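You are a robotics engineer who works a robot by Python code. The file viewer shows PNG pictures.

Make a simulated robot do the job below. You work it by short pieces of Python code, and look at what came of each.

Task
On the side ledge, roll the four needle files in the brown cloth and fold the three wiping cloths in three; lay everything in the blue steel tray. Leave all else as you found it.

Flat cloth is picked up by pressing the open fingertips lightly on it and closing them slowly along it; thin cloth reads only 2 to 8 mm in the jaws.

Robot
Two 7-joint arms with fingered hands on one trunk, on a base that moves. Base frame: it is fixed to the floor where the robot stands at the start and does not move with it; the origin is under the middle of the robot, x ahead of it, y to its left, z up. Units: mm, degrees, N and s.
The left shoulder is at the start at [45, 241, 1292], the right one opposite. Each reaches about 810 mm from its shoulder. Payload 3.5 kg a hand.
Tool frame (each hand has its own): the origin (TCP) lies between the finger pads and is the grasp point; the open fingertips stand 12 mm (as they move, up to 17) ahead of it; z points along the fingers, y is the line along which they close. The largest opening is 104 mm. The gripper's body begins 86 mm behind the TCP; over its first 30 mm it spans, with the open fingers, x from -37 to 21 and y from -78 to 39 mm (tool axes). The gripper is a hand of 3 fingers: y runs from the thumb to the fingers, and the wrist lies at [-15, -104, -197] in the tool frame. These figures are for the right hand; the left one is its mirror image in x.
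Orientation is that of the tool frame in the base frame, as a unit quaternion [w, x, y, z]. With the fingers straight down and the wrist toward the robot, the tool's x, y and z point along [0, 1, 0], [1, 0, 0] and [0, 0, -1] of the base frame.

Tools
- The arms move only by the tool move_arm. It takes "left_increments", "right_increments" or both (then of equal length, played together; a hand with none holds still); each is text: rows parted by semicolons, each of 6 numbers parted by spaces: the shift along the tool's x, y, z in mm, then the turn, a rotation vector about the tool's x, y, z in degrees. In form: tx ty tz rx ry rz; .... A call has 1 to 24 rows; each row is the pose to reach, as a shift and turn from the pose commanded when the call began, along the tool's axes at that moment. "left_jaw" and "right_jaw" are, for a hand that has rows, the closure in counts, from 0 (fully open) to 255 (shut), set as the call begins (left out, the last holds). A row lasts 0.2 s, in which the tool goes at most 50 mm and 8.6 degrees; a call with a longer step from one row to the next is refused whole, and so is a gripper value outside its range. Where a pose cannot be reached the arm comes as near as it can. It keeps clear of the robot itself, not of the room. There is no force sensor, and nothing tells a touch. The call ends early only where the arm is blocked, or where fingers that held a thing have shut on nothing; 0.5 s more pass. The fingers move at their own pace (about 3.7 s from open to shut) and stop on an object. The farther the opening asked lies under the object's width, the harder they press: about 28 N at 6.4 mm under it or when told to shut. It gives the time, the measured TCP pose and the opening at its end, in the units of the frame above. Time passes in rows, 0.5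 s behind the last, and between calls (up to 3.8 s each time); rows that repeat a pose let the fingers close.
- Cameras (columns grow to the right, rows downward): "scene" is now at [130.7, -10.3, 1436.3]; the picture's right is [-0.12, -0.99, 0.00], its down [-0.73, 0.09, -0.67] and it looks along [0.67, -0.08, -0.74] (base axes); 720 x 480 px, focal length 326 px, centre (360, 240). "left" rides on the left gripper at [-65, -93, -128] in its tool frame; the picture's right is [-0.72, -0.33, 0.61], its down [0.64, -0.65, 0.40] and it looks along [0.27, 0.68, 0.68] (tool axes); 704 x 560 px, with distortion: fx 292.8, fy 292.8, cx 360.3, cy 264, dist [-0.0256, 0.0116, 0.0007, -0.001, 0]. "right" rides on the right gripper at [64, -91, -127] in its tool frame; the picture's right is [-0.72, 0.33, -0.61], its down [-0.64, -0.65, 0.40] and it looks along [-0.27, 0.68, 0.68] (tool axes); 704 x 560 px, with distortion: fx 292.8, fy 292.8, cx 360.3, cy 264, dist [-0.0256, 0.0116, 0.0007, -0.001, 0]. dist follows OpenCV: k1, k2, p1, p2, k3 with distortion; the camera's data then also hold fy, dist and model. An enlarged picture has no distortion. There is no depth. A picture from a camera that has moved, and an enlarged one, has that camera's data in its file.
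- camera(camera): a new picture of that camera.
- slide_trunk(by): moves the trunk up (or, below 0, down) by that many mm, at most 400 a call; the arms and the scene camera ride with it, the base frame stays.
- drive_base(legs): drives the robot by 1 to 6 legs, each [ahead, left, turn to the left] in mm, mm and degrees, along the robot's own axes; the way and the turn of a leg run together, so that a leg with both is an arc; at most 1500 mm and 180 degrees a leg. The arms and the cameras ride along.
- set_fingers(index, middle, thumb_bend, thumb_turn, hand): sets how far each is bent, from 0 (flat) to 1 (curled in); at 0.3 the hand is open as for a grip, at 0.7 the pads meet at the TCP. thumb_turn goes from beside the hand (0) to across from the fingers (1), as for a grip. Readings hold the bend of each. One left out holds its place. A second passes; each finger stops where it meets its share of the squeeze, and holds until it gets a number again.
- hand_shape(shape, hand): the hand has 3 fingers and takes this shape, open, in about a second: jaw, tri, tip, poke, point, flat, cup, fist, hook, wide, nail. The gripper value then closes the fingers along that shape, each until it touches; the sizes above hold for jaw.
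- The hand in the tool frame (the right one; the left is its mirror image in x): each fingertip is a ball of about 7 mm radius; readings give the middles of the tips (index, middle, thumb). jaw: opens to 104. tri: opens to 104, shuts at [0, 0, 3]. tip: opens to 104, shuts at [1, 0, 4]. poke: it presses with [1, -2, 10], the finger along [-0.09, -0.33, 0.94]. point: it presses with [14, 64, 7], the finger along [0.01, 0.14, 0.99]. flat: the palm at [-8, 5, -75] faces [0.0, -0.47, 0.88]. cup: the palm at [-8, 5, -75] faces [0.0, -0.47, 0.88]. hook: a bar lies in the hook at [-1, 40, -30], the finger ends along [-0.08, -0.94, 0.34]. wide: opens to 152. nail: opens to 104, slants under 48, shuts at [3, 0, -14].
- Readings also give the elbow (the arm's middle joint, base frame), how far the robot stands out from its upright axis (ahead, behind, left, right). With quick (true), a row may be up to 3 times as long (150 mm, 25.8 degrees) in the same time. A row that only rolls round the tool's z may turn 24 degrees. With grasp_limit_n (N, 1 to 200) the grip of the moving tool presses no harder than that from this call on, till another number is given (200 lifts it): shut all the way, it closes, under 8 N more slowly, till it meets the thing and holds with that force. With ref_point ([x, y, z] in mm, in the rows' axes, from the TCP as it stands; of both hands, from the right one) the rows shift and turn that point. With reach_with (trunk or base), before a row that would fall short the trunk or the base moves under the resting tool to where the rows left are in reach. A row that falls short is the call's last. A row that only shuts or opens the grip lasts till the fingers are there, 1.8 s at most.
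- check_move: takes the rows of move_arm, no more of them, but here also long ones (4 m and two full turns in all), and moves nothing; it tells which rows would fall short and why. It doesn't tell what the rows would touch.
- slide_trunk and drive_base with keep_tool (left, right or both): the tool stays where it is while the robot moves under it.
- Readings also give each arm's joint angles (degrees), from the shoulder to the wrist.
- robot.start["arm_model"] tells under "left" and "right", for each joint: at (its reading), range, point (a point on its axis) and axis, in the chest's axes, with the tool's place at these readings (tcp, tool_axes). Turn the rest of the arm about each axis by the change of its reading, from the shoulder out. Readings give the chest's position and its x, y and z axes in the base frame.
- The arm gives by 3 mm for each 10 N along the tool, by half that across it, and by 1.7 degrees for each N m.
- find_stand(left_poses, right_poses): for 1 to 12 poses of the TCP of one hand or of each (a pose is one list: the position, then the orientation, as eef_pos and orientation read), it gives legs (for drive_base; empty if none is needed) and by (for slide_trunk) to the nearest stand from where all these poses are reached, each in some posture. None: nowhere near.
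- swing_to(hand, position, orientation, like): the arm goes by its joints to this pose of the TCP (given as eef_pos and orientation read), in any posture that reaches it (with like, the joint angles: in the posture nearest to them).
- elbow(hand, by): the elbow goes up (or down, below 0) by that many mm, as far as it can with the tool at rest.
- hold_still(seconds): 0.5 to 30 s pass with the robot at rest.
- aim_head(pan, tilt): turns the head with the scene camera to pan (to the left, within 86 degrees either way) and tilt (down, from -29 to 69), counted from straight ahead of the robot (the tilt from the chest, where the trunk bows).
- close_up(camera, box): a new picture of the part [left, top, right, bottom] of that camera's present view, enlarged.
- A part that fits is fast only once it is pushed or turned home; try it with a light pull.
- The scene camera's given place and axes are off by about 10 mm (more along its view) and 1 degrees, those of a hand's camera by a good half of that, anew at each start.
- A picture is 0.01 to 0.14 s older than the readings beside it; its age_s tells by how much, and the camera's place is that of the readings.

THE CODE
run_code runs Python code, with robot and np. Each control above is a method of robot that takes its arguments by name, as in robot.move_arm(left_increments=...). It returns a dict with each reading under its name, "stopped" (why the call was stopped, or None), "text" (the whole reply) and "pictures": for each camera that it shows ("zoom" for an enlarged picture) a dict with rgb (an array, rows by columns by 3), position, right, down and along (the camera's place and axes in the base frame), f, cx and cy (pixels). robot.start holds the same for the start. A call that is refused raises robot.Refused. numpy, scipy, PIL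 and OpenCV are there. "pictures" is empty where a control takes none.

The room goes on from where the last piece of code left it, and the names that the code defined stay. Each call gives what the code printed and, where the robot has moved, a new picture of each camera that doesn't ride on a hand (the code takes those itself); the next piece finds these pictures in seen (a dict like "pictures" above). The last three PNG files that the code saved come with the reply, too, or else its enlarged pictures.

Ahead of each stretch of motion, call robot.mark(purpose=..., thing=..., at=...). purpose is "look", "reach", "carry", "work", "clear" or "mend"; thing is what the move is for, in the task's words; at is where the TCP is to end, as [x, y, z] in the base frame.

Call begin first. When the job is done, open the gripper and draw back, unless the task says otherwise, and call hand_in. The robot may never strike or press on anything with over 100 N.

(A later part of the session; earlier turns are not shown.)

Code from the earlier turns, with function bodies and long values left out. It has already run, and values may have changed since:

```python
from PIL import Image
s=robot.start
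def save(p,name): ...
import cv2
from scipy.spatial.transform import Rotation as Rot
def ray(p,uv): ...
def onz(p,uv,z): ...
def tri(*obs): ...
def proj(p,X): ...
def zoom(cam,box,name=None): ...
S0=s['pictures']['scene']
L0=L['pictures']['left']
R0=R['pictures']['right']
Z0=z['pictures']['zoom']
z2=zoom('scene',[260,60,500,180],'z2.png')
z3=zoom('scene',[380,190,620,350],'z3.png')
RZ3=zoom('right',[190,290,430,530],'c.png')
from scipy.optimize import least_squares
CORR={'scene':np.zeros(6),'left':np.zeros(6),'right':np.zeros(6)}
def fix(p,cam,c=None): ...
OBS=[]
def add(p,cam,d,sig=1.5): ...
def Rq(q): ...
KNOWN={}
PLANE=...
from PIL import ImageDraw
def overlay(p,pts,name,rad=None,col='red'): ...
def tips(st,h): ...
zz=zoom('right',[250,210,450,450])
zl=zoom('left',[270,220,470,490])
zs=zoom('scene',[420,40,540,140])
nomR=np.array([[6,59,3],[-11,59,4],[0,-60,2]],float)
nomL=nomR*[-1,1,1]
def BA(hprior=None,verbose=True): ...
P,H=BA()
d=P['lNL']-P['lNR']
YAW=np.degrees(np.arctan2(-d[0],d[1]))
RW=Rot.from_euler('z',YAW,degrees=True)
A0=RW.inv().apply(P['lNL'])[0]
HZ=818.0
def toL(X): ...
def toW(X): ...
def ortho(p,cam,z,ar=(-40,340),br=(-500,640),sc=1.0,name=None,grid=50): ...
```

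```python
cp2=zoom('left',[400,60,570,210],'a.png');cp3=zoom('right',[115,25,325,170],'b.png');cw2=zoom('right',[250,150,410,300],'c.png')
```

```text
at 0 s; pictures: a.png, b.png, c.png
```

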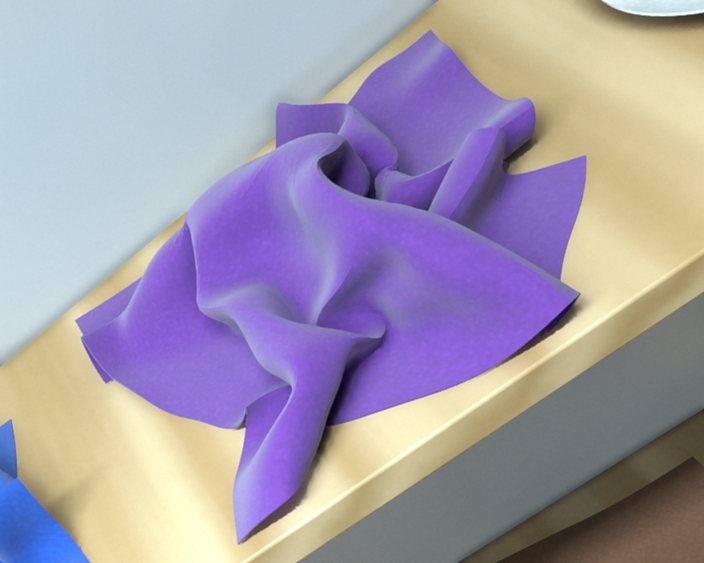

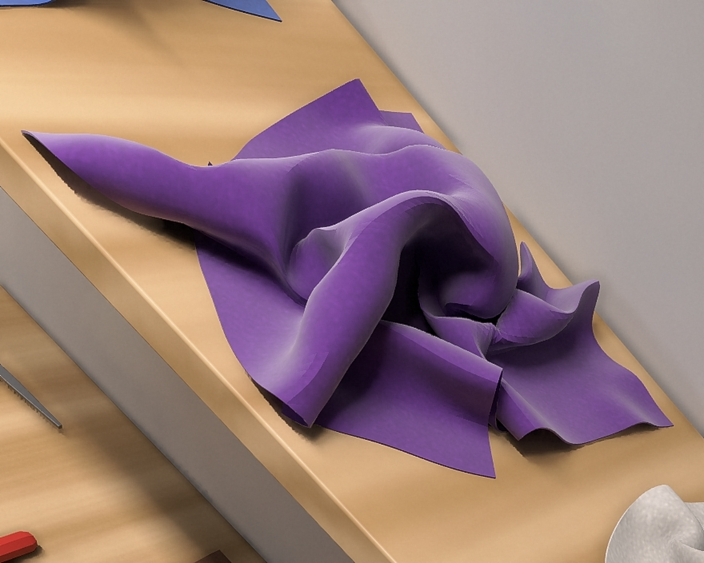

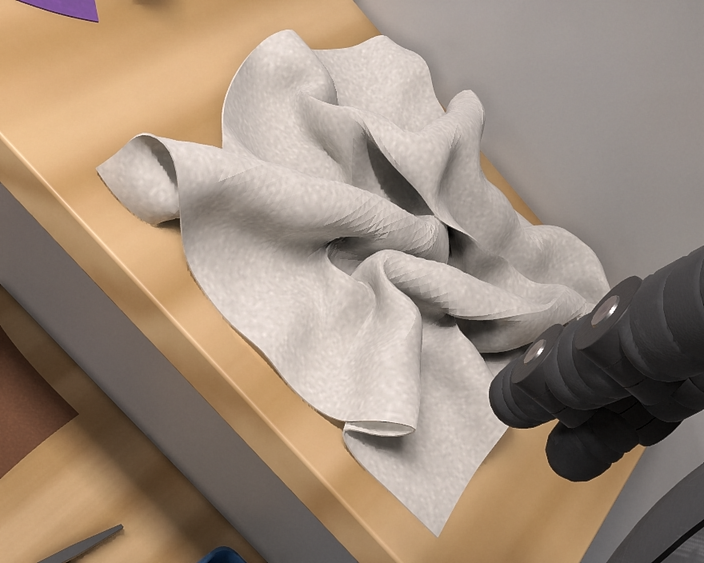

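```python
Sf=fix(S0,'scene');Lf=fix(L0,'left');Rf=fix(R0,'right')
for n,uv in dict(corner=(471,351),wall2=(487,450),door=(494,478),cabFR=(198,457),cabBR=(234,340),base=(364,477)).items(): print(n,toL(onz(Sf,uv,0)))
print('cab top back right',[toL(tri((Sf,(116,170)),(Lf,(333,305)))[0])])
print('cab floor FR',toL(onz(Lf,(517,472),0)))
for z_ in (850,900,950): print(z_,toL(onz(Lf,(368,514),z_)),toL(onz(Sf,(0,303),z_)),toL(onz(Sf,(116,170),z_)))
print('right cam floor',toL(onz(Rf,(245,442),0)),toL(onz(Rf,(195,510),0)))
zt=fix(z3,'scene')
for n,uv in dict(inFL=(108,111),inFR=(482,123),outNL=(115,358),outNR=(590,379)).items(): print(n,toL(onz(zt,uv,820)))
for z_ in (848,853,858):
    print(z_,[toL(onz(zt,uv,z_)) for uv in [(108,335),(614,354),(93,83),(497,94)]])
print('shelf right',toL(onz(fix(z2,'scene'),(681,329),1155)),toL(onz(fix(z2,'scene'),(620,157),1155)))
print('shelf under', toL(onz(fix(z2,'scene'),(673,355),1137)),toL(onz(fix(z2,'scene'),(673,355),1133)))
print('robot',toL([0,0,0]))
AM=s['arm_model']
def fk(h,q,full=False):
    m=AM[h];R=np.eye(3);t=np.zeros(3);pts=[];axs=[]
    for i in range(7):
        p=np.array(m['point'][i]);a=np.array(m['axis'][i]);a=a/np.linalg.norm(a)
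        pts.append(R@p+t);axs.append(R@a)
        Ri=Rot.from_rotvec(a*np.radians(q[i]-m['at'][i])).as_matrix()
        t=R@(p-Ri@p)+t;R=R@Ri
    tcp=R@np.array(m['tcp'])+t;T=R@np.array(m['tool_axes']).T
    return (tcp,T,np.array(pts),np.array(axs)) if full else (tcp,T)
tcp,T,pts,axs=fk('right',AM['right']['at'],True)
print(np.linalg.norm(pts[3]-pts[1]),np.linalg.norm(pts[5]-pts[3]),T.T@(pts[5]-tcp),np.round(T.T@axs[6],3).tolist())
```

```text
corner [ 288.9 -460.9    0. ]
wall2 [ -93.1 -453.9    0. ]
door [-178.2 -461.2    0. ]
cabFR [-167.4  623.7    0. ]
cabBR [289.4 628.5   0. ]
base [-197.9    4.4    0. ]
cab top back right [array([241.5, 606.6, 987.9])]
cab floor FR [-172.2  629.1    0. ]
850 [-167.3  725.7  850. ] [-20.5 773.1 850. ] [432.7 778.3 850. ]
900 [-166.9  687.2  900. ] [-46.8 708.6 900. ] [368.2 713.3 900. ]
950 [-166.4  648.6  950. ] [-73.2 644.  950. ] [303.6 648.3 950. ]
right cam floor [ 142.9 -458.6    0. ] [-109.  -458.5    0. ]
inFL [ 266.7 -108.4  820. ]
inFR [ 267.2 -431.   820. ]
outNL [ 22.7 -97.6 820. ]
outNR [  21.8 -429.1  820. ]
848 [array([ 24.5, -89.3, 848. ]), array([  25.9, -433. ,  848. ]), array([272.5, -92.4, 848. ]), array([ 275. , -434.6,  848. ])]
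853 [array([ 21.5, -88.4, 853. ]), array([  22.9, -429.3,  853. ]), array([267.4, -91.5, 853. ]), array([ 269.9, -430.9,  853. ])]
858 [array([ 18.5, -87.6, 858. ]), array([  19.9, -425.6,  858. ]), array([262.3, -90.7, 858. ]), array([ 264.8, -427.1,  858. ])]
shelf right [ 115.4 -166.  1155. ] [ 312.1 -167.3 1155. ]
shelf under [ 118.6 -167.6 1137. ] [ 124.5 -169.9 1133. ]
robot [-456.8    0.     0. ]
302.91723292014933 279.8347012076951 [ -15.1 -104.4 -197.1] [-0.0, 0.602, 0.799]
at 0 s; pictures: none, as the robot has not moved
```

```python
R0t=Rot.from_matrix(np.array([[0,1,0],[1,0,0],[0,0,-1.]]).T)
def ori(yaw=0,pitch=0,roll=0):
    # ledge frame; pitch>0 fingers point toward the wall; roll>0 fingers point to the left
    return Rot.from_euler('z',yaw,degrees=True)*Rot.from_euler('y',-pitch,degrees=True)*Rot.from_euler('x',roll,degrees=True)*R0t
def pose(a,b,z,yaw=0,pitch=0,roll=0): return (np.array([a,b,z],float),ori(yaw,pitch,roll))
def wq(R): q=(RW*R).as_quat();return [float(q[3]),float(q[0]),float(q[1]),float(q[2])]
def wpose(P_): return [float(v) for v in toW(P_[0])]+wq(P_[1])
ST=dict(s);CMD={}
def meas(h,st=None):
    st=st or ST
    return toL(st[h+'_eef_pos']),RW.inv()*Rq(st[h+'_orientation'])
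def sync(hs=('left','right')):
    for h in hs: CMD[h]=meas(h)
sync()
def ypr(R):
    e=(R*R0t.inv()).as_euler('ZYX',degrees=True);return np.array([e[0],-e[1],e[2]])
def tipsL(h,st=None): return toL(tips(st or ST,h))
def show(hs=('left','right')):
    for h in hs:
        p,R=meas(h)
        print(h,'tcp',p,'ypr',ypr(R),'err',p-CMD[h][0],'w',ST[h+'_grip_width'],'elbow',toL(ST[h+'_elbow']),'q',ST[h+'_joint angles'])
def upd(r):
    for k,v in r.items():
        if k not in('pictures',): ST[k]=v
    if r.get('stopped'): print('STOPPED:',r['stopped'])
    return r
from scipy.spatial.transform import Slerp
from scipy.interpolate import PchipInterpolator
def plan(ways,v=40,w=7.5,ease=True,n=None):
    # ways: {hand:[poses]} of equal count; returns {hand:[row poses]} on one smooth path
    hs=list(ways);K=len(ways[hs[0]]);W={h:[CMD[h]]+list(ways[h]) for h in hs}
    vs=np.broadcast_to(v,(K,)).astype(float)
    seg=[max(0.05,max(max(np.linalg.norm(W[h][i+1][0]-W[h][i][0])/vs[i],np.degrees((W[h][i+1][1]*W[h][i][1].inv()).magnitude())/w) for h in hs)) for i in range(K)]
    T=np.r_[0,np.cumsum(seg)]
    N=n or int(np.ceil(T[-1]+(1 if ease and T[-1]>1.5 else 0)))
    while True:
        if ease and N>2:
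            st_=np.ones(N);st_[0]=0.55;st_[-1]=0.45
        else: st_=np.ones(N)
        t=np.minimum(np.cumsum(st_)/st_.sum()*T[-1],T[-1]);out={};ok=True
        for h in hs:
            Pp=np.array([x[0] for x in W[h]]);f=PchipInterpolator(T,Pp) 
            sl=Slerp(T,Rot.from_quat([x[1].as_quat() for x in W[h]]))
            rows=[(f(x),sl(x)) for x in t];out[h]=rows;pr=CMD[h]
            for r in rows:
                if np.linalg.norm(r[0]-pr[0])>49 or np.degrees((r[1]*pr[1].inv()).magnitude())>8.4: ok=False
                pr=r
        if ok: return out
        N+=1
def rowtxt(h,rows):
    p0,Rr=CMD[h]
    return '; '.join(' '.join('%.2f'%x for x in np.r_[Rr.inv().apply(p-p0),np.degrees((Rr.inv()*R).as_rotvec())]) for p,R in rows)
LOG=[]
def run(rows,jaw=None,quiet=False,**kw):
    N=len(next(iter(rows.values())));nc=int(np.ceil(N/24));cuts=np.linspace(0,N,nc+1).round().astype(int)
    for c in range(nc):
        arg=dict(kw)
        for h in rows:
            arg[h+'_increments']=rowtxt(h,rows[h][cuts[c]:cuts[c+1]])
            if jaw and h in jaw and c==0: arg[h+'_jaw']=int(jaw[h])
        r=upd(robot.move_arm(**arg));LOG.append(r['text'])
        if r.get('stopped'):
            print(r['text']);sync(tuple(rows));show(tuple(rows));raise RuntimeError('stopped')
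        for h in rows: CMD[h]=rows[h][cuts[c+1]-1]
    if not quiet: show(tuple(rows))
    return r
def go(left=None,right=None,v=40,w=7.5,jaw=None,n=None,hold=0,quiet=False,ease=True,**kw):
    ways={h:(x if isinstance(x,list) else [x]) for h,x in(('left',left),('right',right)) if x is not None}
    rows=plan(ways,v,w,ease,n)
    for h in rows: rows[h]=rows[h]+[rows[h][-1]]*hold
    return run(rows,jaw,quiet,**kw)
def chk(left=None,right=None):
    arg={h+'_increments':rowtxt(h,x if isinstance(x,list) else [x]) for h,x in(('left',left),('right',right)) if x is not None}
    r=robot.check_move(**arg);print(r['text']);return r
def mark(purpose,thing,at): robot.mark(purpose=purpose,thing=thing,at=[round(float(x),1) for x in toW(at)])
def cam(c,name=None):
    p=robot.camera(camera=c)['pictures'][c]
    if name: save(p,name)
    return p
for nm,Ls,Rs in [('all',[pose(36,480,830),pose(250,505,830),pose(120,-12,830,-103),pose(100,200,830)],[pose(140,317,830,90),pose(100,100,830)]),('simple',[pose(36,480,830),pose(250,505,830),pose(140,317,830,-90),pose(100,200,830)],[pose(120,-12,830,77),pose(100,100,830)])]:
    r=robot.find_stand(left_poses=[wpose(x) for x in Ls],right_poses=[wpose(x) for x in Rs]);print(nm,r['text'])
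show()
```

```text
all legs: [[225.0, 75.0, 0.0]]
by: -100.0
simple legs: [[150.0, 0.0, 0.0]]
by: -200.0
left tcp [ -89.3  327.8 1346.8] ypr [ 9.1 -0.1 -0.1] err [0. 0. 0.] w 103.6 elbow [-349.7  509.  1399. ] q [129.2, 59.1, -79.9, 112.7, 92.7, -98.2, 53.7]
right tcp [  -7.1  -85.3 1298.3] ypr [ 9.3 -0.   0. ] err [0. 0. 0.] w 103.6 elbow [-134.1 -379.8 1401. ] q [119.7, 43.2, -77.8, 116.7, -95.3, 97.6, -107.7]
at 0 s; pictures: scene
```

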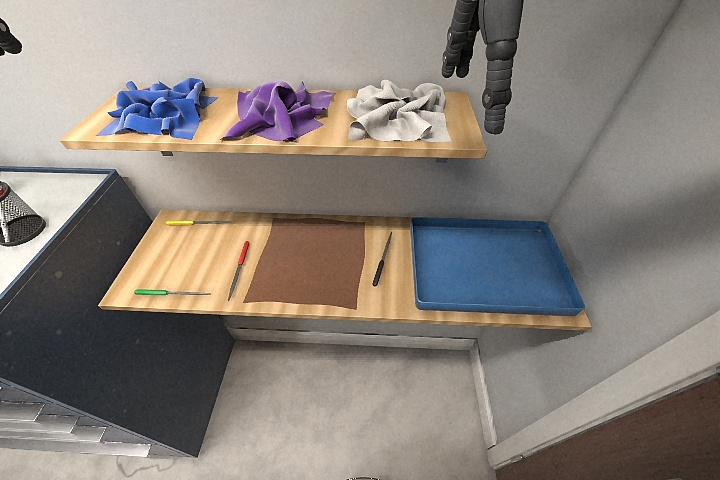

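```python
def _rot(a,t):
    K=np.array([[0,-a[2],a[1]],[a[2],0,-a[0]],[-a[1],a[0],0]]);return np.eye(3)+np.sin(t)*K+(1-np.cos(t))*K@K
_M={h:dict(p=np.array(AM[h]['point']),a=np.array(AM[h]['axis'])/np.linalg.norm(AM[h]['axis'],axis=1)[:,None],at=np.array(AM[h]['at']),tcp=np.array(AM[h]['tcp']),T=np.array(AM[h]['tool_axes']).T,rg=np.array(AM[h]['range'])) for h in('left','right')}
def fkf(h,q):
    m=_M[h];R=np.eye(3);t=np.zeros(3);pts=np.zeros((7,3));axs=np.zeros((7,3));dq=np.radians(q-m['at'])
    for i in range(7):
        p=m['p'][i];pts[i]=R@p+t;axs[i]=R@m['a'][i];Ri=_rot(m['a'][i],dq[i]);t=R@(p-Ri@p)+t;R=R@Ri
    return R@m['tcp']+t,R@m['T'],pts,axs
def chest_now(st=None):
    st=st or ST
    return toL(st['chest position']),RW.inv().as_matrix()@np.array(st['chest axes']).T
def chest_at(a,b,z,hd=0,bow=3.9,off=25):
    Rz=Rot.from_euler('z',hd,degrees=True)
    return np.array([a,b,z])+Rz.apply([off,0,0]),(Rz*Rot.from_euler('y',bow,degrees=True)).as_matrix()
QN={'left':np.array([20,30,-20,90,40,-20,0.]),'right':np.array([20,30,-20,90,-40,20,-50.])}
def ik(h,P_,ch,q0,it=60,center=0.0):
    c,C=ch;p=C.T@(P_[0]-c);Rt=C.T@P_[1].as_matrix();q=np.array(q0,float);rg=_M[h]['rg']
    for k in range(it):
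        t,T,pts,axs=fkf(h,q);e=np.r_[p-t,200*Rot.from_matrix(Rt@T.T).as_rotvec()]
        J=np.r_[np.cross(axs,t-pts).T,200*axs.T];Ji=J.T@np.linalg.inv(J@J.T+100*np.eye(6));dq=Ji@e
        if center and k<it-12:
            x=(q-rg.mean(1))/((rg[:,1]-rg[:,0])/2);dq+=(np.eye(7)-Ji@J)@(-center*x**3)
        dq=np.degrees(dq);dq*=min(1,15/max(1e-9,abs(dq).max()));q=np.clip(q+dq,rg[:,0],rg[:,1])
        if not center and np.linalg.norm(e)<0.2:break
    t,T,pts,axs=fkf(h,q);err=np.linalg.norm(np.r_[p-t,200*Rot.from_matrix(Rt@T.T).as_rotvec()])
    return q,err,(C@pts.T).T+c
def ikrep(h,P_,ch,q0=None,nm=''):
    q,e,pts=ik(h,P_,ch,ST[h+'_joint angles'] if q0 is None else q0,90,0.3)
    print(nm,h,'err %.1f'%e,'q',q.round(0),'elbow',pts[3].round(0),'wrist',pts[5].round(0),'reach %.0f'%np.linalg.norm(pts[5]-pts[1]));return q
for st_ in [(-360,165,1130)]:
    ch=chest_at(*st_);print(st_)
    for nm,h,P_ in [('green','left',pose(36,480,830)),('yellow','left',pose(250,505,830)),('blackL','left',pose(125,-14,830,-103)),('redR','right',pose(140,317,830,90)),('putL','left',pose(100,200,830)),('putR','right',pose(100,110,830)),('edgeL','left',pose(25,265,830,-15)),('edgeR','right',pose(25,50,830,15)),('overL','left',pose(110,225,850,0,-60,-15)),('overR','right',pose(110,90,850,0,-60,15)),('lowL','left',pose(0,265,830,0,50)),('lowR','right',pose(0,50,830,0,50))]:
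        ikrep(h,P_,ch,nm=nm)
```

```text
(-360, 165, 1130)
green left err 0.0 q [ 33.  78. -48. 134.  38. -63.  62.] elbow [-259.  697. 1066.] wrist [ -69.  495. 1027.] reach 281
yellow left err 0.0 q [ 60.  47. -54.  79.  50. -61.  28.] elbow [-120.  609. 1018.] wrist [ 145.  520. 1027.] reach 485
blackL left err 50.6 q [ 77. -23. -56.  16.  81. -71. -71.] elbow [ -54.  266. 1066.] wrist [ 183.  122. 1021.] reach 582
redR right err 219.0 q [  78.  -18.  -73.   28.  -87.   62. -172.] elbow [ -44.   42. 1061.] wrist [ 172.  218. 1033.] reach 576
putL left err 0.0 q [ 67.  22. -81. 111.  30. -93.  82.] elbow [ -52.  490. 1003.] wrist [  -4.  215. 1027.] reach 378
putR right err 0.0 q [  93.   23. -109.  113. -137.   77.  -78.] elbow [ -27. -169. 1117.] wrist [  -4.   95. 1027.] reach 369
edgeL left err 0.0 q [ 57.  40. -74. 134.  28. -88.  68.] elbow [-114.  580.  985.] wrist [ -72.  307. 1027.] reach 281
edgeR right err 0.0 q [  78.   45.  -98.  135. -148.   78.  -98.] elbow [ -91. -269. 1063.] wrist [ -72.    8. 1027.] reach 276
overL left err 0.0 q [ 78.  10. -74.  47.  92. -99.  48.] elbow [ -23.  430. 1051.] wrist [ 219.  291. 1034.] reach 555
overR right err 0.0 q [  84.   13.  -90.   49.  -73.   93. -133.] elbow [ -19. -115. 1076.] wrist [ 219.   24. 1034.] reach 552
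lowL left err 0.0 q [-11.  25. -53. 130. -77. -59.  75.] elbow [-369.  515.  851.] wrist [-218.  280.  877.] reach 298
lowR right err 134.9 q [  97.  -23. -147.  135. -144.  115.   11.] elbow [ -43.   57. 1120.] wrist [-240.   97.  926.] reach 277
at 0 s; pictures: none, as the robot has not moved
```

```python
def mirror_q():
    ch=(np.zeros(3),np.eye(3))
    t,T,pts,_=fkf('left',np.array([50,30,-60,100,30,-60,40.]))
    Mi=np.diag([1,-1,1.]);Pm=(Mi@t,Rot.from_matrix(Mi@T@np.diag([-1,1,1.])))
    for q5 in(-30,-120,60):
        f=lambda x:(lambda r:np.r_[r[0]-Pm[0],200*Rot.from_matrix(Pm[1].as_matrix()@r[1].T).as_rotvec(),r[2][3]-Mi@pts[3]])(fkf('right',x))
        o=least_squares(f,[50,30,-60,100,q5,60,-40]);print(o.x,o.cost)
mirror_q()
def ikall(h,P_,ch,nm='',n=14):
    rs=np.random.RandomState(0);rg=_M[h]['rg'];seen_=[]
    for k in range(n):
        q0=np.array(ST[h+'_joint angles']) if k==0 else rg.mean(1)+(rs.rand(7)-.5)*(rg[:,1]-rg[:,0])*.8
        q,e,pts=ik(h,P_,ch,q0,80,0.3)
        if e<2 and not any(abs(q-x).max()<25 for x in seen_):
            seen_.append(q);print(nm,h,'q',q.round(0),'elbow',pts[3].round(0),'reach %.0f'%np.linalg.norm(pts[5]-pts[1]))
    if not seen_: print(nm,h,'none')
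for st_,items in [((-360,290,1150),[('redR','right',pose(140,317,830,90)),('redL+','left',pose(140,317,830,90)),('redL-','left',pose(140,317,830,-90)),('putR','right',pose(100,110,830))]),((-360,60,1150),[('blackL','left',pose(125,-14,830,-103)),('blackR','right',pose(125,-14,830,77)),('blackR-','right',pose(125,-14,830,-103))])]:
    ch=chest_at(*st_);print(st_)
    for nm,h,P_ in items: ikall(h,P_,ch,nm)
```

```text
[ 50.  30. -60. 100.  30. -60.  40.] 0.007368192255246645
[  50.   30.  -60.  100. -150.   60. -140.] 0.008536402645142896
[  50.   30.  -60.  100.  210.   60. -140.] 0.008536402645124492
(-360, 290, 1150)
redR right q [ 78.  14. -88.  68. -78.  54. 135.] elbow [ -26.    4. 1069.] reach 512
redR right q [ 65.  11. -64.  68.  81. -68. -45.] elbow [ -46.   18. 1014.] reach 512
redL+ left q [  89.  -15. -112.   46.  -97.  104.  -29.] elbow [ -32.  428. 1111.] reach 556
redL- left q [ 63.  19. -62.  74.  84. -70. -47.] elbow [ -56.  605. 1011.] reach 498
redL- left q [ 77.  23. -87.  74. -77.  56. 132.] elbow [ -37.  621. 1068.] reach 498
putR right q [  77.   49.  -95.  121. -146.   73.  -97.] elbow [-107. -160. 1081.] reach 337
putR right q [ 49.  45. -62. 121.  27. -83.  65.] elbow [-142. -146.  995.] reach 337
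putR right q [ 15. -23.   6. 121. 162.  91. 164.] elbow [-232.  165.  881.] reach 337
putR right q [ -66.  147.   38.  121. -144.   53.  -66.] elbow [ -62. -101. 1219.] reach 337
(-360, 60, 1150)
blackL left q [ 67.   1. -65.  56.  85. -73. -58.] elbow [ -39.  278. 1025.] reach 539
blackL left q [ 79.   3. -90.  56. -70.  60. 120.] elbow [ -22.  289. 1073.] reach 539
blackR right q [ 67.  34. -74.  90. -95.  57. 151.] elbow [ -74. -324. 1035.] reach 452
blackR right q [ 59.  31. -61.  90.  78. -65. -31.] elbow [ -84. -313. 1003.] reach 452
blackR- right q [  91.   -6. -114.   56.  -89.  104.  -16.] elbow [ -19. -123. 1123.] reach 538
at 0 s; pictures: none, as the robot has not moved
```

```python
ch=chest_at(-400,120,1293)
q0=np.array(ST['right_joint angles'])
for tgt in [pose(-40,-20,1080,0),pose(-60,-20,1050,-20),pose(-20,0,1020,-30)]:
    q1,e,pts=ik('right',tgt,ch,[40,40,-60,110,40,-70,70],90,0.3);print(q1.round(0),e,pts[3].round(0))
    for t in np.linspace(0,1,11):
        tcp,T,pts,_=fkf('right',q0+(q1-q0)*t);print('  ',(ch[1]@tcp+ch[0]).round(0),(ch[1]@pts[5]+ch[0]).round(0),(ch[1]@pts[3]+ch[0]).round(0))
ch=chest_at(-400,120,1160)
qq=[50,35,-60,100,40,-70,60]
for nm,h,P_ in [('green','left',pose(36,480,830)),('yellow','left',pose(250,505,830)),('redL+','left',pose(140,317,830,90)),('blackR-','right',pose(125,-14,830,-103)),('blackL','left',pose(125,-14,830,-103)),('overL','left',pose(110,225,850,0,-60,-15)),('overR','right',pose(110,90,850,0,-60,15)),('lowL','left',pose(0,265,830,0,50)),('lowR','right',pose(0,50,830,0,50))]:
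    ikrep(h,P_,ch,qq,nm)
for nm,a,b in [('cab top back right',(116,170),(333,305))]: pass
for uv in [(25,235),(3,190)]: print([toL(onz(Sf,uv,z_)) for z_ in (975,1080)])
print('jar',toL(onz(Lf,(322,458),990)),'beaker',toL(onz(Lf,(270,470),980)))
```

```text
[ 89.  45. -89. 144.  49. -98.  97.] 9.91486040556877 [-123. -314. 1271.]
   [  30.  -37. 1298.] [ -74.  -52. 1496.] [-143. -306. 1401.]
   [ -18.   57. 1280.] [ -72.  -48. 1470.] [-137. -307. 1389.]
   [ -71.  129. 1302.] [ -71.  -44. 1444.] [-133. -308. 1376.]
   [ -96.  171. 1350.] [ -73.  -40. 1419.] [-129. -309. 1363.]
   [ -82.  186. 1394.] [ -77.  -38. 1395.] [-126. -310. 1350.]
   [ -37.  180. 1407.] [ -83.  -36. 1372.] [-123. -310. 1337.]
   [  16.  161. 1377.] [ -90.  -34. 1350.] [-122. -311. 1324.]
   [  51.  131. 1309.] [-100.  -33. 1329.] [-121. -312. 1310.]
   [  54.   91. 1223.] [-111.  -33. 1310.] [-121. -313. 1297.]
   [  23.   40. 1140.] [-123.  -34. 1292.] [-122. -313. 1284.]
   [ -32.  -23. 1079.] [-137.  -35. 1277.] [-123. -314. 1271.]
[  92.   34. -100.  144.   51. -109.  127.] 4.33720025421211 [ -90. -267. 1277.]
   [  30.  -37. 1298.] [ -74.  -52. 1496.] [-143. -306. 1401.]
   [ -20.   66. 1276.] [ -71.  -41. 1466.] [-134. -303. 1391.]
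   [ -74.  143. 1296.] [ -71.  -30. 1436.] [-127. -299. 1380.]
   [ -99.  190. 1338.] [ -74.  -21. 1407.] [-119. -295. 1368.]
   [ -82.  209. 1371.] [ -79.  -14. 1379.] [-113. -291. 1356.]
   [ -38.  210. 1367.] [ -88.   -8. 1352.] [-107. -287. 1344.]
   [   5.  195. 1322.] [ -98.   -3. 1327.] [-102. -283. 1331.]
   [  28.  166. 1248.] [-111.    0. 1304.] [ -98. -279. 1318.]
   [  23.  120. 1164.] [-126.    2. 1282.] [ -95. -275. 1304.]
   [  -9.   57. 1092.] [-142.    3. 1263.] [ -92. -271. 1291.]
   [ -57.  -21. 1050.] [-160.    2. 1247.] [ -90. -267. 1277.]
[  86.   28.  -99.  131.   49. -110.  130.] 3.7817455202273897e-13 [ -79. -236. 1248.]
   [  30.  -37. 1298.] [ -74.  -52. 1496.] [-143. -306. 1401.]
   [ -14.   69. 1277.] [ -65.  -39. 1466.] [-131. -300. 1389.]
   [ -60.  150. 1298.] [ -59.  -27. 1436.] [-121. -293. 1377.]
   [ -74.  198. 1342.] [ -56.  -15. 1405.] [-112. -286. 1363.]
   [ -47.  219. 1372.] [ -56.   -5. 1375.] [-103. -279. 1348.]
   [   5.  218. 1364.] [ -60.    5. 1345.] [ -96. -272. 1333.]
   [  53.  203. 1312.] [ -66.   14. 1317.] [ -90. -265. 1317.]
   [  77.  174. 1231.] [ -76.   21. 1289.] [ -85. -258. 1300.]
   [  70.  131. 1142.] [ -88.   28. 1264.] [ -82. -251. 1283.]
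   [  34.   72. 1065.] [-102.   34. 1239.] [ -79. -244. 1266.]
   [ -20.   -0. 1020.] [-118.   39. 1217.] [ -79. -236. 1248.]
green left err 0.0 q [ 28.  75. -43. 119.  41. -54.  50.] elbow [-297.  647. 1080.] wrist [ -69.  495. 1027.] reach 343
yellow left err 0.0 q [ 60.  37. -45.  55.  51. -55.   8.] elbow [-134.  527. 1035.] wrist [ 145.  520. 1027.] reach 542
redL+ left err 1.9 q [  71.   14.  -76.   65.   41. -115.  134.] elbow [ -77.  406. 1048.] wrist [ 125.  213. 1027.] reach 519
blackR- right err 6.7 q [  75.    1.  -82.   51.   53. -115.  149.] elbow [ -67. -100. 1067.] wrist [ 134.   91. 1027.] reach 549
blackL left err 29.0 q [ 77. -23. -48.   7.  76. -70. -82.] elbow [ -92.  223. 1097.] wrist [ 153.  110. 1024.] reach 582
overL left err 8.4 q [  76.    1.  -53.   20.   68. -102.   28.] elbow [ -62.  343. 1082.] wrist [ 209.  293. 1037.] reach 581
overR right err 18.8 q [ 76.  -8. -50.  17.  63. -99.  33.] elbow [ -67.  -59. 1087.] wrist [ 198.   18. 1039.] reach 582
lowL left err 0.0 q [ -9.  31. -45. 124. -73. -52.  84.] elbow [-395.  497.  891.] wrist [-218.  280.  877.] reach 323
lowR right err 0.0 q [ -3.  19. -54. 118. -76. -57.  78.] elbow [-375. -197.  866.] wrist [-218.   35.  877.] reach 350
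[array([ 61. , 680.3, 975. ]), array([ -27.4,  529.3, 1080. ])]
[array([188.9, 827.3, 975. ]), array([  71.8,  643.3, 1080. ])]
jar [-69.3 702.4 990. ] beaker [-52.5 866.6 980. ]
at 0 s; pictures: none, as the robot has not moved
```

```python
def base_now():
    x,y,hd=ST['robot x, y, heading'];p=toL([x,y,0]);return p[0],p[1],hd-YAW
def drive_to(a,b,hd,**kw):
    a0,b0,h0=base_now();th=np.radians(hd-h0)
    d=Rot.from_euler('z',-h0,degrees=True).apply([a-a0,b-b0,0])
    v=Rot.from_euler('z',-th/2).apply(d)/(np.sinc(th/2/np.pi))
    r=upd(robot.drive_base(legs=[[float(v[0]),float(v[1]),float(np.degrees(th))]],**kw));sync();print('base',np.array(base_now()));show();return r
mark('reach','needle files',[0,380,1347])
r=drive_to(-400,115,0)
print(r['text'])
```

```text
base [-401.   113.7   -0.1]
left tcp [  14.7  377.4 1347. ] ypr [-0.  -0.1 -0.1] err [0. 0. 0.] w 103.6 elbow [-213.3  598.2 1399. ] q [129.2, 59.1, -79.9, 112.8, 92.7, -98.2, 53.7]
right tcp [  30.5  -43.6 1298.3] ypr [ 0.2 -0.   0. ] err [0. 0. 0.] w 103.6 elbow [-141. -313. 1401.] q [119.7, 43.2, -77.8, 116.7, -95.3, 97.6, -107.7]
time_s: 1.9
left_eef_pos: [526.3, 296.2, 1347.0]
left_orientation: [0.0, 0.762, 0.647, -0.001]
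left_grip_width: 103.6
left_shape: jaw
left_bend: [0.3, 0.3, 0.3, 0.97]
left_fingertips: [[-5.8, 58.1, 2.7], [10.4, 59.4, 4.1], [0.1, -58.2, 2.0]]
left_joint angles: [129.2, 59.1, -79.9, 112.8, 92.7, -98.2, 53.7]
left_elbow: [337.0, 551.0, 1399.0]
right_eef_pos: [473.8, -121.8, 1298.3]
right_orientation: [0.0, 0.761, 0.649, 0.0]
right_grip_width: 103.6
right_shape: jaw
right_bend: [0.3, 0.3, 0.3, 0.97]
right_fingertips: [[6.7, 57.2, 3.8], [-11.4, 59.4, 3.3], [0.6, -59.4, 2.1]]
right_joint angles: [119.7, 43.2, -77.8, 116.7, -95.3, 97.6, -107.7]
right_elbow: [261.0, -360.0, 1401.0]
trunk travel left (down, up): [-387.0, 367.0]
robot x, y, heading: [73.4, 103.2, -9.4]
stands out: [510.0, 240.0, 550.0, 490.0]
chest position: [98.4, 97.3, 1293.0]
chest axes: [[0.9851, -0.1579, -0.0682], [0.1583, 0.9874, 0.0004], [0.0673, -0.0112, 0.9977]]
head pan, tilt: [-6.6, 47.6]
at 2 s; pictures: scene
```

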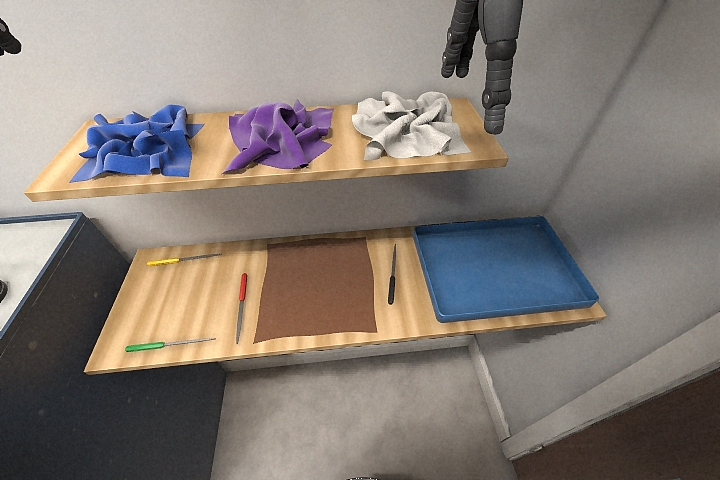

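```python
S1=seen['scene'];L1=cam('left','a.png');R1=cam('right','b.png')
SZ1=zoom('scene',[70,215,400,385]);SZ1b=zoom('scene',[55,90,215,195]);SZ1p=zoom('scene',[205,85,355,185]);SZ1w=zoom('scene',[335,75,485,175])
LZ1b=zoom('left',[330,130,560,320])
ch=chest_now();tgt=pose(-45,-10,1075,-15)
q1,e,pts=ik('right',tgt,ch,[40,40,-60,110,40,-70,70],90,0.3);print(q1,e)
mark('reach','needle files',tgt[0])
w_=wpose(tgt)
try:
    r=upd(robot.swing_to(hand='right',position=w_[:3],orientation=w_[3:],like=[float(x) for x in q1]));sync(('right',));show()
except robot.Refused as ex: print('refused',ex)
```

```text
[  98.4   32.9  -99.2  142.1   56.2 -103.7  122.3] 2.8353092939644585e-13
left tcp [  15.1  378.  1346.7] ypr [-0.  -0.1 -0.1] err [ 0.4  0.6 -0.3] w 103.6 elbow [-213.3  598.2 1400. ] q [129.1, 59.2, -80.0, 112.9, 92.6, -98.1, 53.7]
right tcp [ -45.2   -9.8 1074.6] ypr [-15.2   0.1   0.1] err [0. 0. 0.] w 103.9 elbow [ -86.5 -268.6 1295. ] q [95.1, 33.4, -96.4, 142.1, 54.9, -106.1, 120.9]
at 7 s; pictures: scene, a.png, b.png
```

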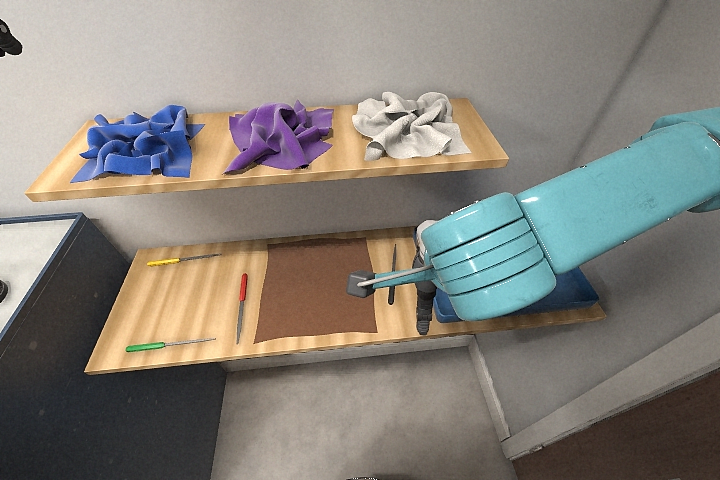

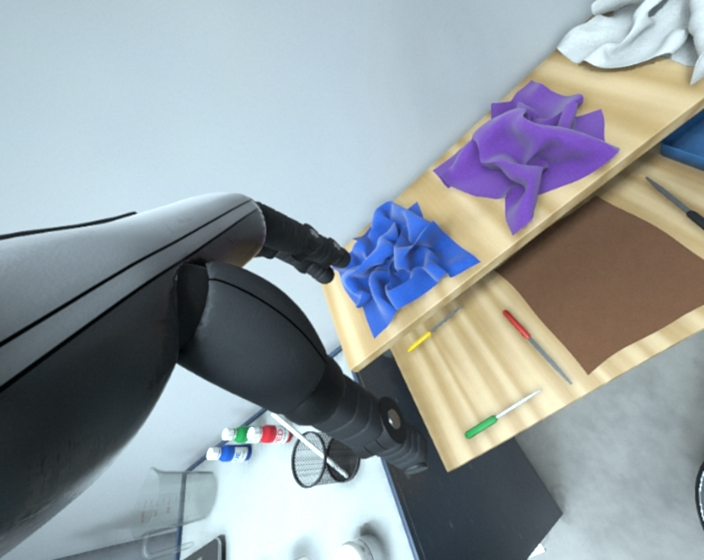

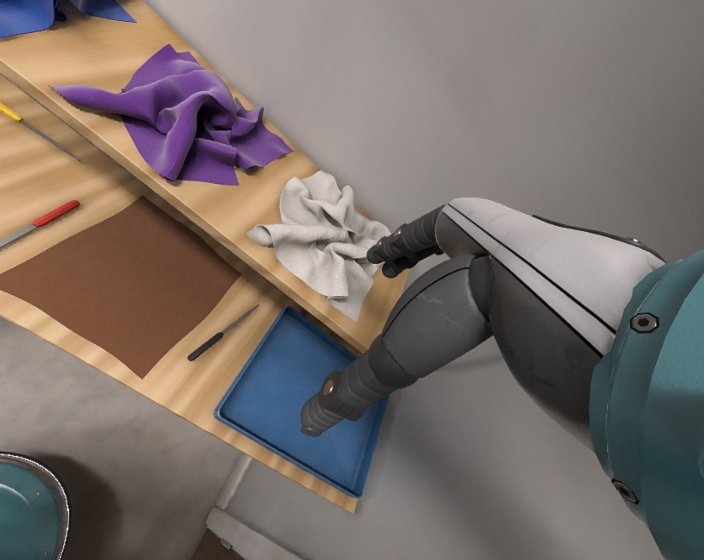

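```python
mark('reach','green needle file',[34,478,930])
go(left=[pose(5,430,1200),pose(30,476,1065)],jaw={'left':165})
r=upd(robot.slide_trunk(by=-135));sync();show();print(ST['chest position'],ST['chest axes'],toL(ST['chest position']),ST['left_fingertips'],ST['left_bend'])
L2=cam('left','a.png');R2=cam('right','b.png')
```

```text
left tcp [  30.   476.8 1064.3] ypr [-0.  -0.1 -0.1] err [ 0.   0.8 -0.7] w 35.3 elbow [-303.1  651.4 1289. ] q [93.0, 85.1, -95.5, 125.8, 58.8, -58.3, 49.9]
left tcp [ 29.9 476.9 930.8] ypr [0.1 0.2 0. ] err [0. 0. 0.] w 35.3 elbow [-299.8  656.  1157. ] q [62.0, 91.6, -59.2, 133.3, 57.8, -58.4, 51.4]
right tcp [-36.   -9.7 918.3] ypr [-15.  -4.  -1.] err [0. 0. 0.] w 103.9 elbow [ -56.4 -266.8 1094. ] q [86.1, 33.0, -86.5, 144.0, 51.3, -115.1, 116.7]
[133.9, 92.3, 1158.9] [[0.9734, -0.1561, -0.1679], [0.1583, 0.9874, 0.0], [0.1658, -0.0266, 0.9858]] [-339.6  112.7 1158.9] [[-5.9, 25.8, 4.0], [10.9, 26.0, 4.2], [-0.2, -26.8, 3.0]] [0.57, 0.56, 0.57, 1.0]
at 12 s; pictures: scene, a.png, b.png
```

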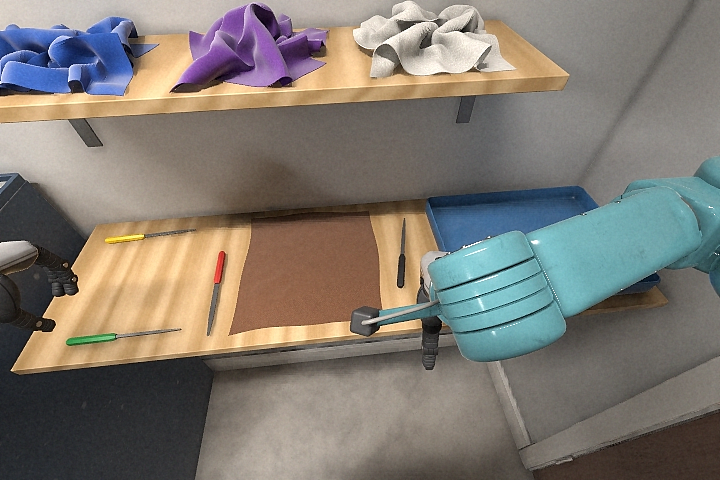

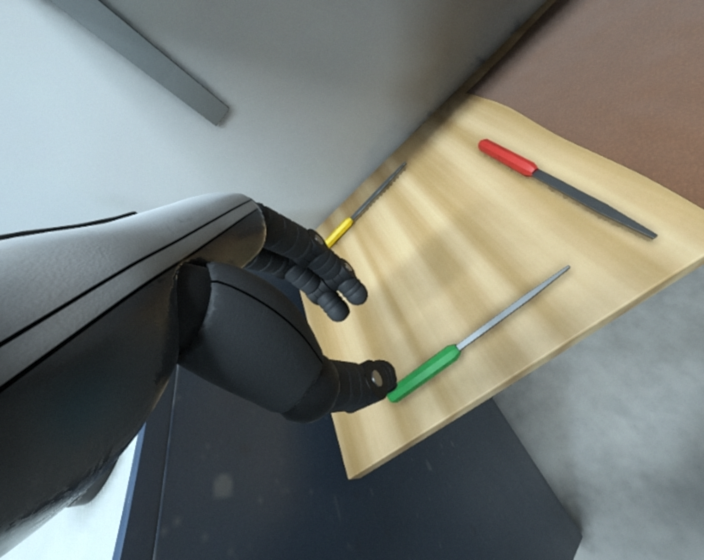

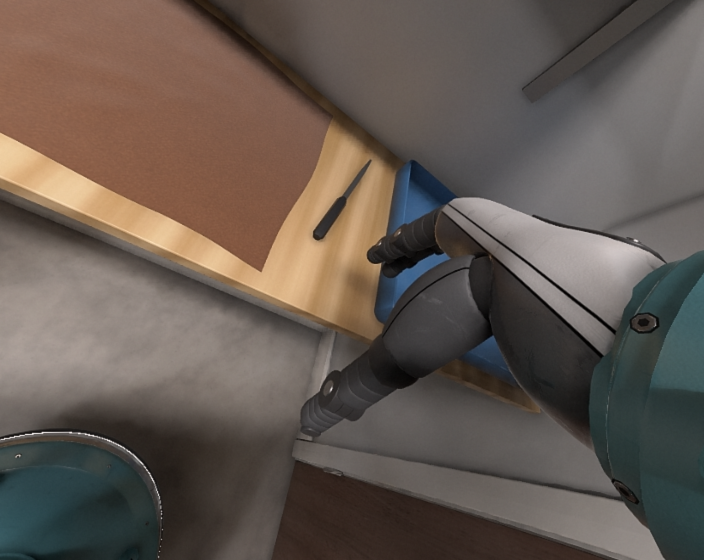

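```python
S2=seen['scene']
LZ2a=zoom('left',[330,250,610,490],'a.png');LZ2b=zoom('left',[440,80,704,290],'b.png');RZ2a=zoom('right',[230,100,450,290],'c.png')
```

```text
at 12 s; pictures: a.png, b.png, c.png
```

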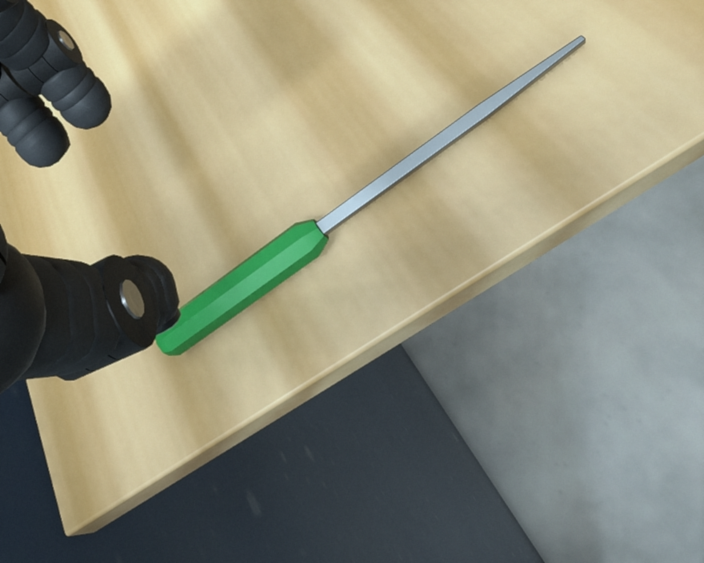

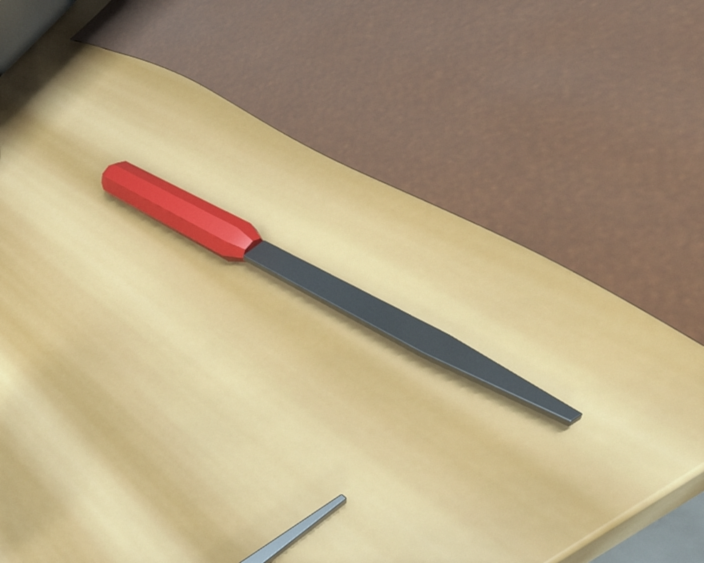

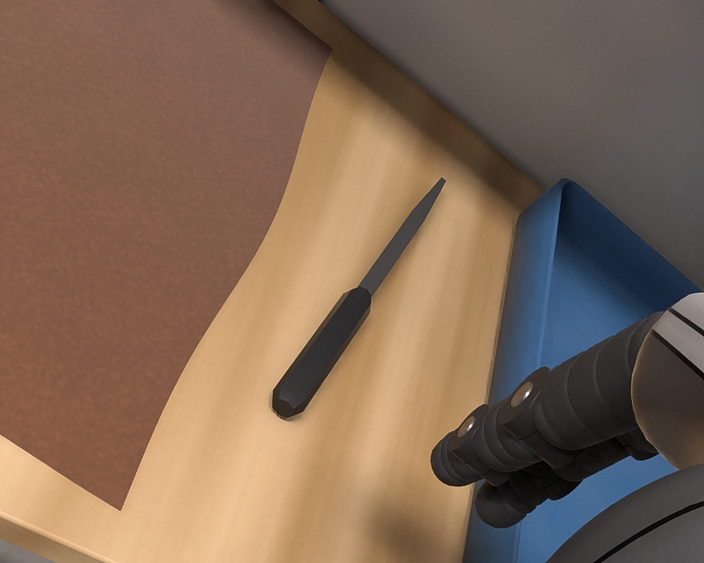

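```python
SZ2a=zoom('scene',[0,210,260,383],'a.png');SZ2b=zoom('scene',[220,185,450,340],'b.png');save(SZ1,'c.png')
```

```text
at 12 s; pictures: a.png, b.png, c.png
```

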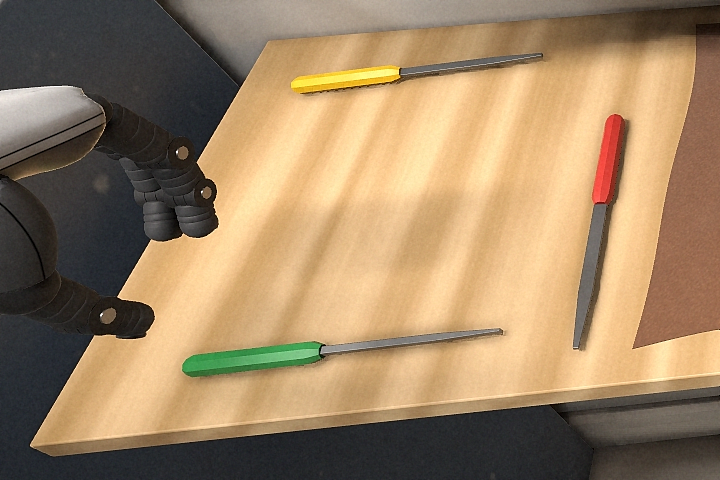

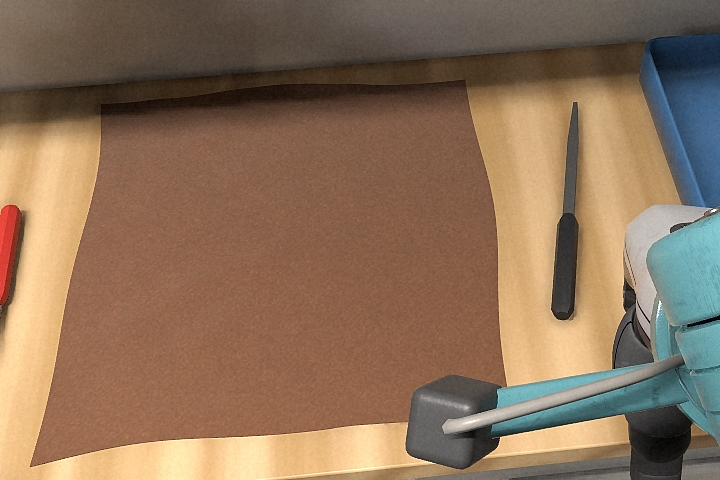

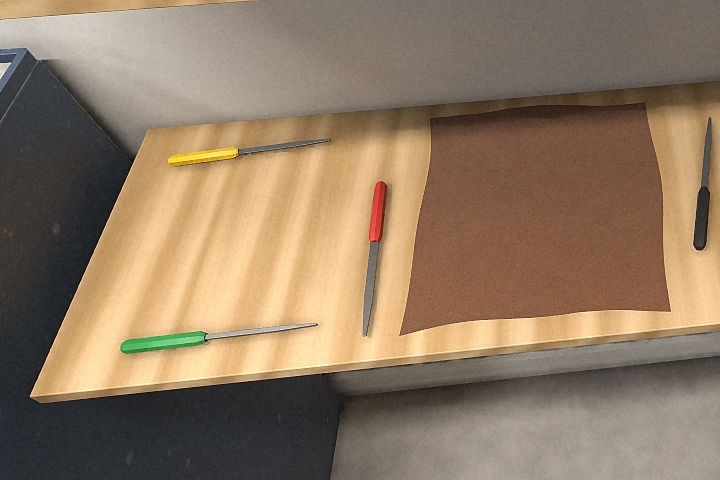

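```python
add(LZ2a,'left',dict(lNL=(66,534),gT=(584,39),gJ=(321,227)),2)
add(LZ2b,'left',dict(bFL=(73,40),rJ=(254,248),rT=(577,419),gT=(345,498)),2)
add(RZ2a,'right',dict(bFR=(332,48),bNR=(121,511),kT=(444,179),kJ=(365,290)),2)
add(SZ2a,'scene',dict(lNL=(30,445),lFL=(268,41),yT=(543,55),yJ=(400,72),gT=(503,331),gJ=(323,350),rJ=(600,204),rT=(576,348),bNL=(633,349),bFL=(697,24)))
add(SZ2b,'scene',dict(bNL=(30,467),bFL=(101,105),bFR=(466,80),kT=(575,102),kJ=(569,213)))
add(SZ1,'scene',dict(lNL=(30,397),lFL=(149,129),yT=(330,139),yJ=(238,152),gT=(318,324),gJ=(206,337),rJ=(375,241),rT=(366,335),bNL=(400,335),bFL=(431,118),bFR=(645,103),bNR=(670,311),kT=(710,118),kJ=(704,187)))
for n,X in zip(['li2','lm2','lt2'],tips(ST,'left')):KNOWN[n]=X
add(LZ2a,'left',dict(li2=(84,102),lm2=(44,141)),4)
add(SZ2a,'scene',dict(li2=(198,219),lm2=(162,222),lt2=(135,319)),4)
P,H=BA(verbose=False);print(H,{c:np.round(CORR[c],2).tolist() for c in CORR})
for n in P: print(n,toL(P[n]),[np.round(proj(fix(q[1],q[2]),P[n])[0]-q[3],0).tolist() for q in OBS if q[0]==n])
```

```text
[ 818.6 1156.4] {'scene': [4.51, -0.8, -9.49, -1.3, -0.53, 0.04], 'left': [3.82, -2.99, 8.7, 0.18, -0.37, 0.1], 'right': [1.37, -1.91, -13.92, -0.09, -0.17, 0.2]}
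bFL [280.1 278.6 819.8] [[1.0, -1.0], [-0.0, 0.0], [-0.0, -0.0], [0.0, 0.0], [-0.0, 0.0], [-0.0, 1.0], [1.0, -0.0], [-1.0, 0.0]]
bFR [275.5  29.2 819.5] [[0.0, -0.0], [0.0, -1.0], [-0.0, 0.0], [0.0, -0.0], [-1.0, 1.0], [0.0, -0.0]]
bNL [ 18.2 285.9 819.5] [[-1.0, 0.0], [-0.0, 0.0], [-0.0, 1.0], [-0.0, -1.0], [0.0, -1.0], [-0.0, 0.0]]
bNR [ 14.1  36.1 819.9] [[0.0, 1.0], [-0.0, 1.0], [0.0, 1.0], [-0.0, -2.0], [1.0, 0.0]]
gJ [ 33.2 458.3 826.2] [[-0.0, -0.0], [0.0, 0.0], [0.0, 0.0], [-0.0, -0.0], [0.0, -0.0]]
gT [ 35.2 360.3 824.1] [[-0.0, 0.0], [-0.0, -1.0], [-0.0, -0.0], [0.0, -0.0], [-0.0, 0.0], [1.0, -0.0], [0.0, 0.0]]
kJ [144.2 -17.5 827.3] [[0.0, -0.0], [0.0, -1.0], [-0.0, -0.0], [0.0, 0.0], [-1.0, 1.0], [0.0, -0.0]]
kT [239.2 -41.1 825.6] [[-1.0, -0.0], [0.0, -1.0], [-0.0, -1.0], [-0.0, 0.0], [1.0, 1.0], [0.0, -0.0]]
lFL [300.9 600.2 818.6] [[0.0, -1.0], [0.0, 0.0], [-0.0, -0.0], [1.0, -0.0], [-1.0, 0.0]]
lNL [ -2.2 600.1 818.7] [[-0.0, -1.0], [-1.0, -0.0], [1.0, -0.0], [0.0, 0.0], [-0.0, -0.0]]
lNR [  -1.  -448.4  818.5] [[-0.0, 1.0], [-0.0, -1.0]]
pT [ 117.   255.7 1159.5] [[0.0, 0.0], [0.0, -0.0], [-0.0, 0.0]]
rJ [116.2 319.1 827. ] [[-1.0, 0.0], [-0.0, 1.0], [1.0, -0.0], [0.0, -0.0], [0.0, -0.0], [-1.0, 1.0]]
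rT [ 18.7 315.5 826.2] [[-0.0, -0.0], [-1.0, 1.0], [0.0, 1.0], [0.0, -0.0], [0.0, -0.0], [-1.0, 0.0]]
sA [ 124.6  464.4 1158.3] [[0.0, 0.0], [0.0, -0.0]]
sB [ 116.9  300.4 1158.4] [[0.0, -0.0], [-0.0, 0.0]]
sC [ 263.8  308.4 1158.4] [[0.0, 0.0], [0.0, -0.0]]
sNL [ 110.5  517.3 1156.6] [[-0.0, 1.0], [1.0, -0.0]]
sW [ 129.  -111.9 1158.4] [[0.0, 0.0], [-0.0, -0.0]]
yJ [247.9 483.6 826.9] [[-0.0, -1.0], [0.0, -0.0], [0.0, -0.0], [-0.0, 0.0], [0.0, 0.0]]
yT [257.4 386.9 822.7] [[-1.0, -0.0], [-0.0, -1.0], [0.0, -0.0], [-0.0, 0.0], [1.0, 1.0]]
ri [  50.2  -69.8 1295.3] [[0.0, 2.0], [0.0, -7.0]]
rm [  52.9  -86.6 1294.3] [[-2.0, 3.0], [1.0, -4.0]]
rt [ -66.3  -95.  1296.3] [[0.0, -4.0], [1.0, -1.0]]
li [ -30.1  331.2 1343.7] [[2.0, 2.0]]
lm [ -32.8  348.  1342.7] [[3.0, 2.0]]
lt [-148.5  318.2 1344.9] [[-7.0, -14.0]]
li2 [ 55.7 471.  926.9] [[1.0, -2.0], [0.0, 3.0]]
lm2 [ 55.9 487.8 926.7] [[-3.0, -3.0], [1.0, 3.0]]
lt2 [  3.1 476.7 927.7] [[-5.0, 0.0]]
at 12 s; pictures: none, as the robot has not moved
```

```python
HZ=818.6
def totool(h,X,st=None):
    st=st or ST;return Rq(st[h+'_orientation']).inv().apply(np.asarray(X)-st[h+'_eef_pos'])
for a_,b_ in [((181,152),(320,240)),((206,193),(347,266)),((108,315),(376,379))]:
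    X,e=tri((fix(SZ2a,'scene'),a_),(fix(L2,'left'),b_));print(totool('left',X),e)
ch=chest_now();qq=[50,35,-60,100,40,-70,60]
for nm,h,P_ in [('yellow','left',pose(246,503,830,5.6,6)),('redL+','left',pose(136,320,830,92)),('blackR-','right',pose(125,-13,830,-104)),('blackL','left',pose(125,-13,830,-104)),('redR','right',pose(136,320,830,92))]:
    ikrep(h,P_,ch,qq,nm)
chk(right=[pose(40,0,900,-45),pose(110,-10,880,-100),pose(125,-13,830,-104)])
chk(left=[pose(90,330,900,45),pose(136,320,880,92),pose(136,320,830,92)])
Sx=fix(SZ2b,'scene')
print('wall line',[toL(onz(Sx,uv,HZ)) for uv in [(20,91),(300,68),(600,44)]])
```

```text
[-16.5  39.3 -33.8] [0.4 0.4]
[-14.5  33.4 -10. ] [0.8 0.8]
[ -7.1 -34.6 -14.8] [0.2 0.2]
yellow left err 0.0 q [ 56.  48. -45.  78.  42. -53.  30.] elbow [-153.  566. 1020.] wrist [ 121.  506. 1015.] reach 488
redL+ left err 0.0 q [  84.   21.  -90.   79.   58. -114.  148.] elbow [ -41.  436. 1075.] wrist [ 125.  215. 1027.] reach 484
blackR- right err 0.0 q [  86.    6.  -94.   65.   70. -115.  163.] elbow [ -25. -130. 1084.] wrist [ 136.   92. 1027.] reach 521
blackL left err 0.0 q [ 75. -13. -61.  36.  82. -72. -66.] elbow [ -52.  259. 1050.] wrist [ 165.   85. 1027.] reach 570
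redR right err 141.8 q [ 83. -23. -48.   2.  72. -58. -69.] elbow [ -56.   11. 1099.] wrist [ 193.  107. 1013.] reach 581
every row is in reach
right fingertips at the last pose, as now bent (base frame): [[555.0, -163.0, 826.0], [539.0, -157.0, 825.0], [596.0, -53.0, 827.0]]
every row is in reach
left fingertips at the last pose, as now bent (base frame): [[646.0, 244.0, 825.0], [629.0, 246.0, 825.0], [633.0, 193.0, 826.0]]
wall line [array([301.4, 337.1, 818.6]), array([302.5, 143.4, 818.6]), array([303.1, -72.3, 818.6])]
at 12 s; pictures: scene
```

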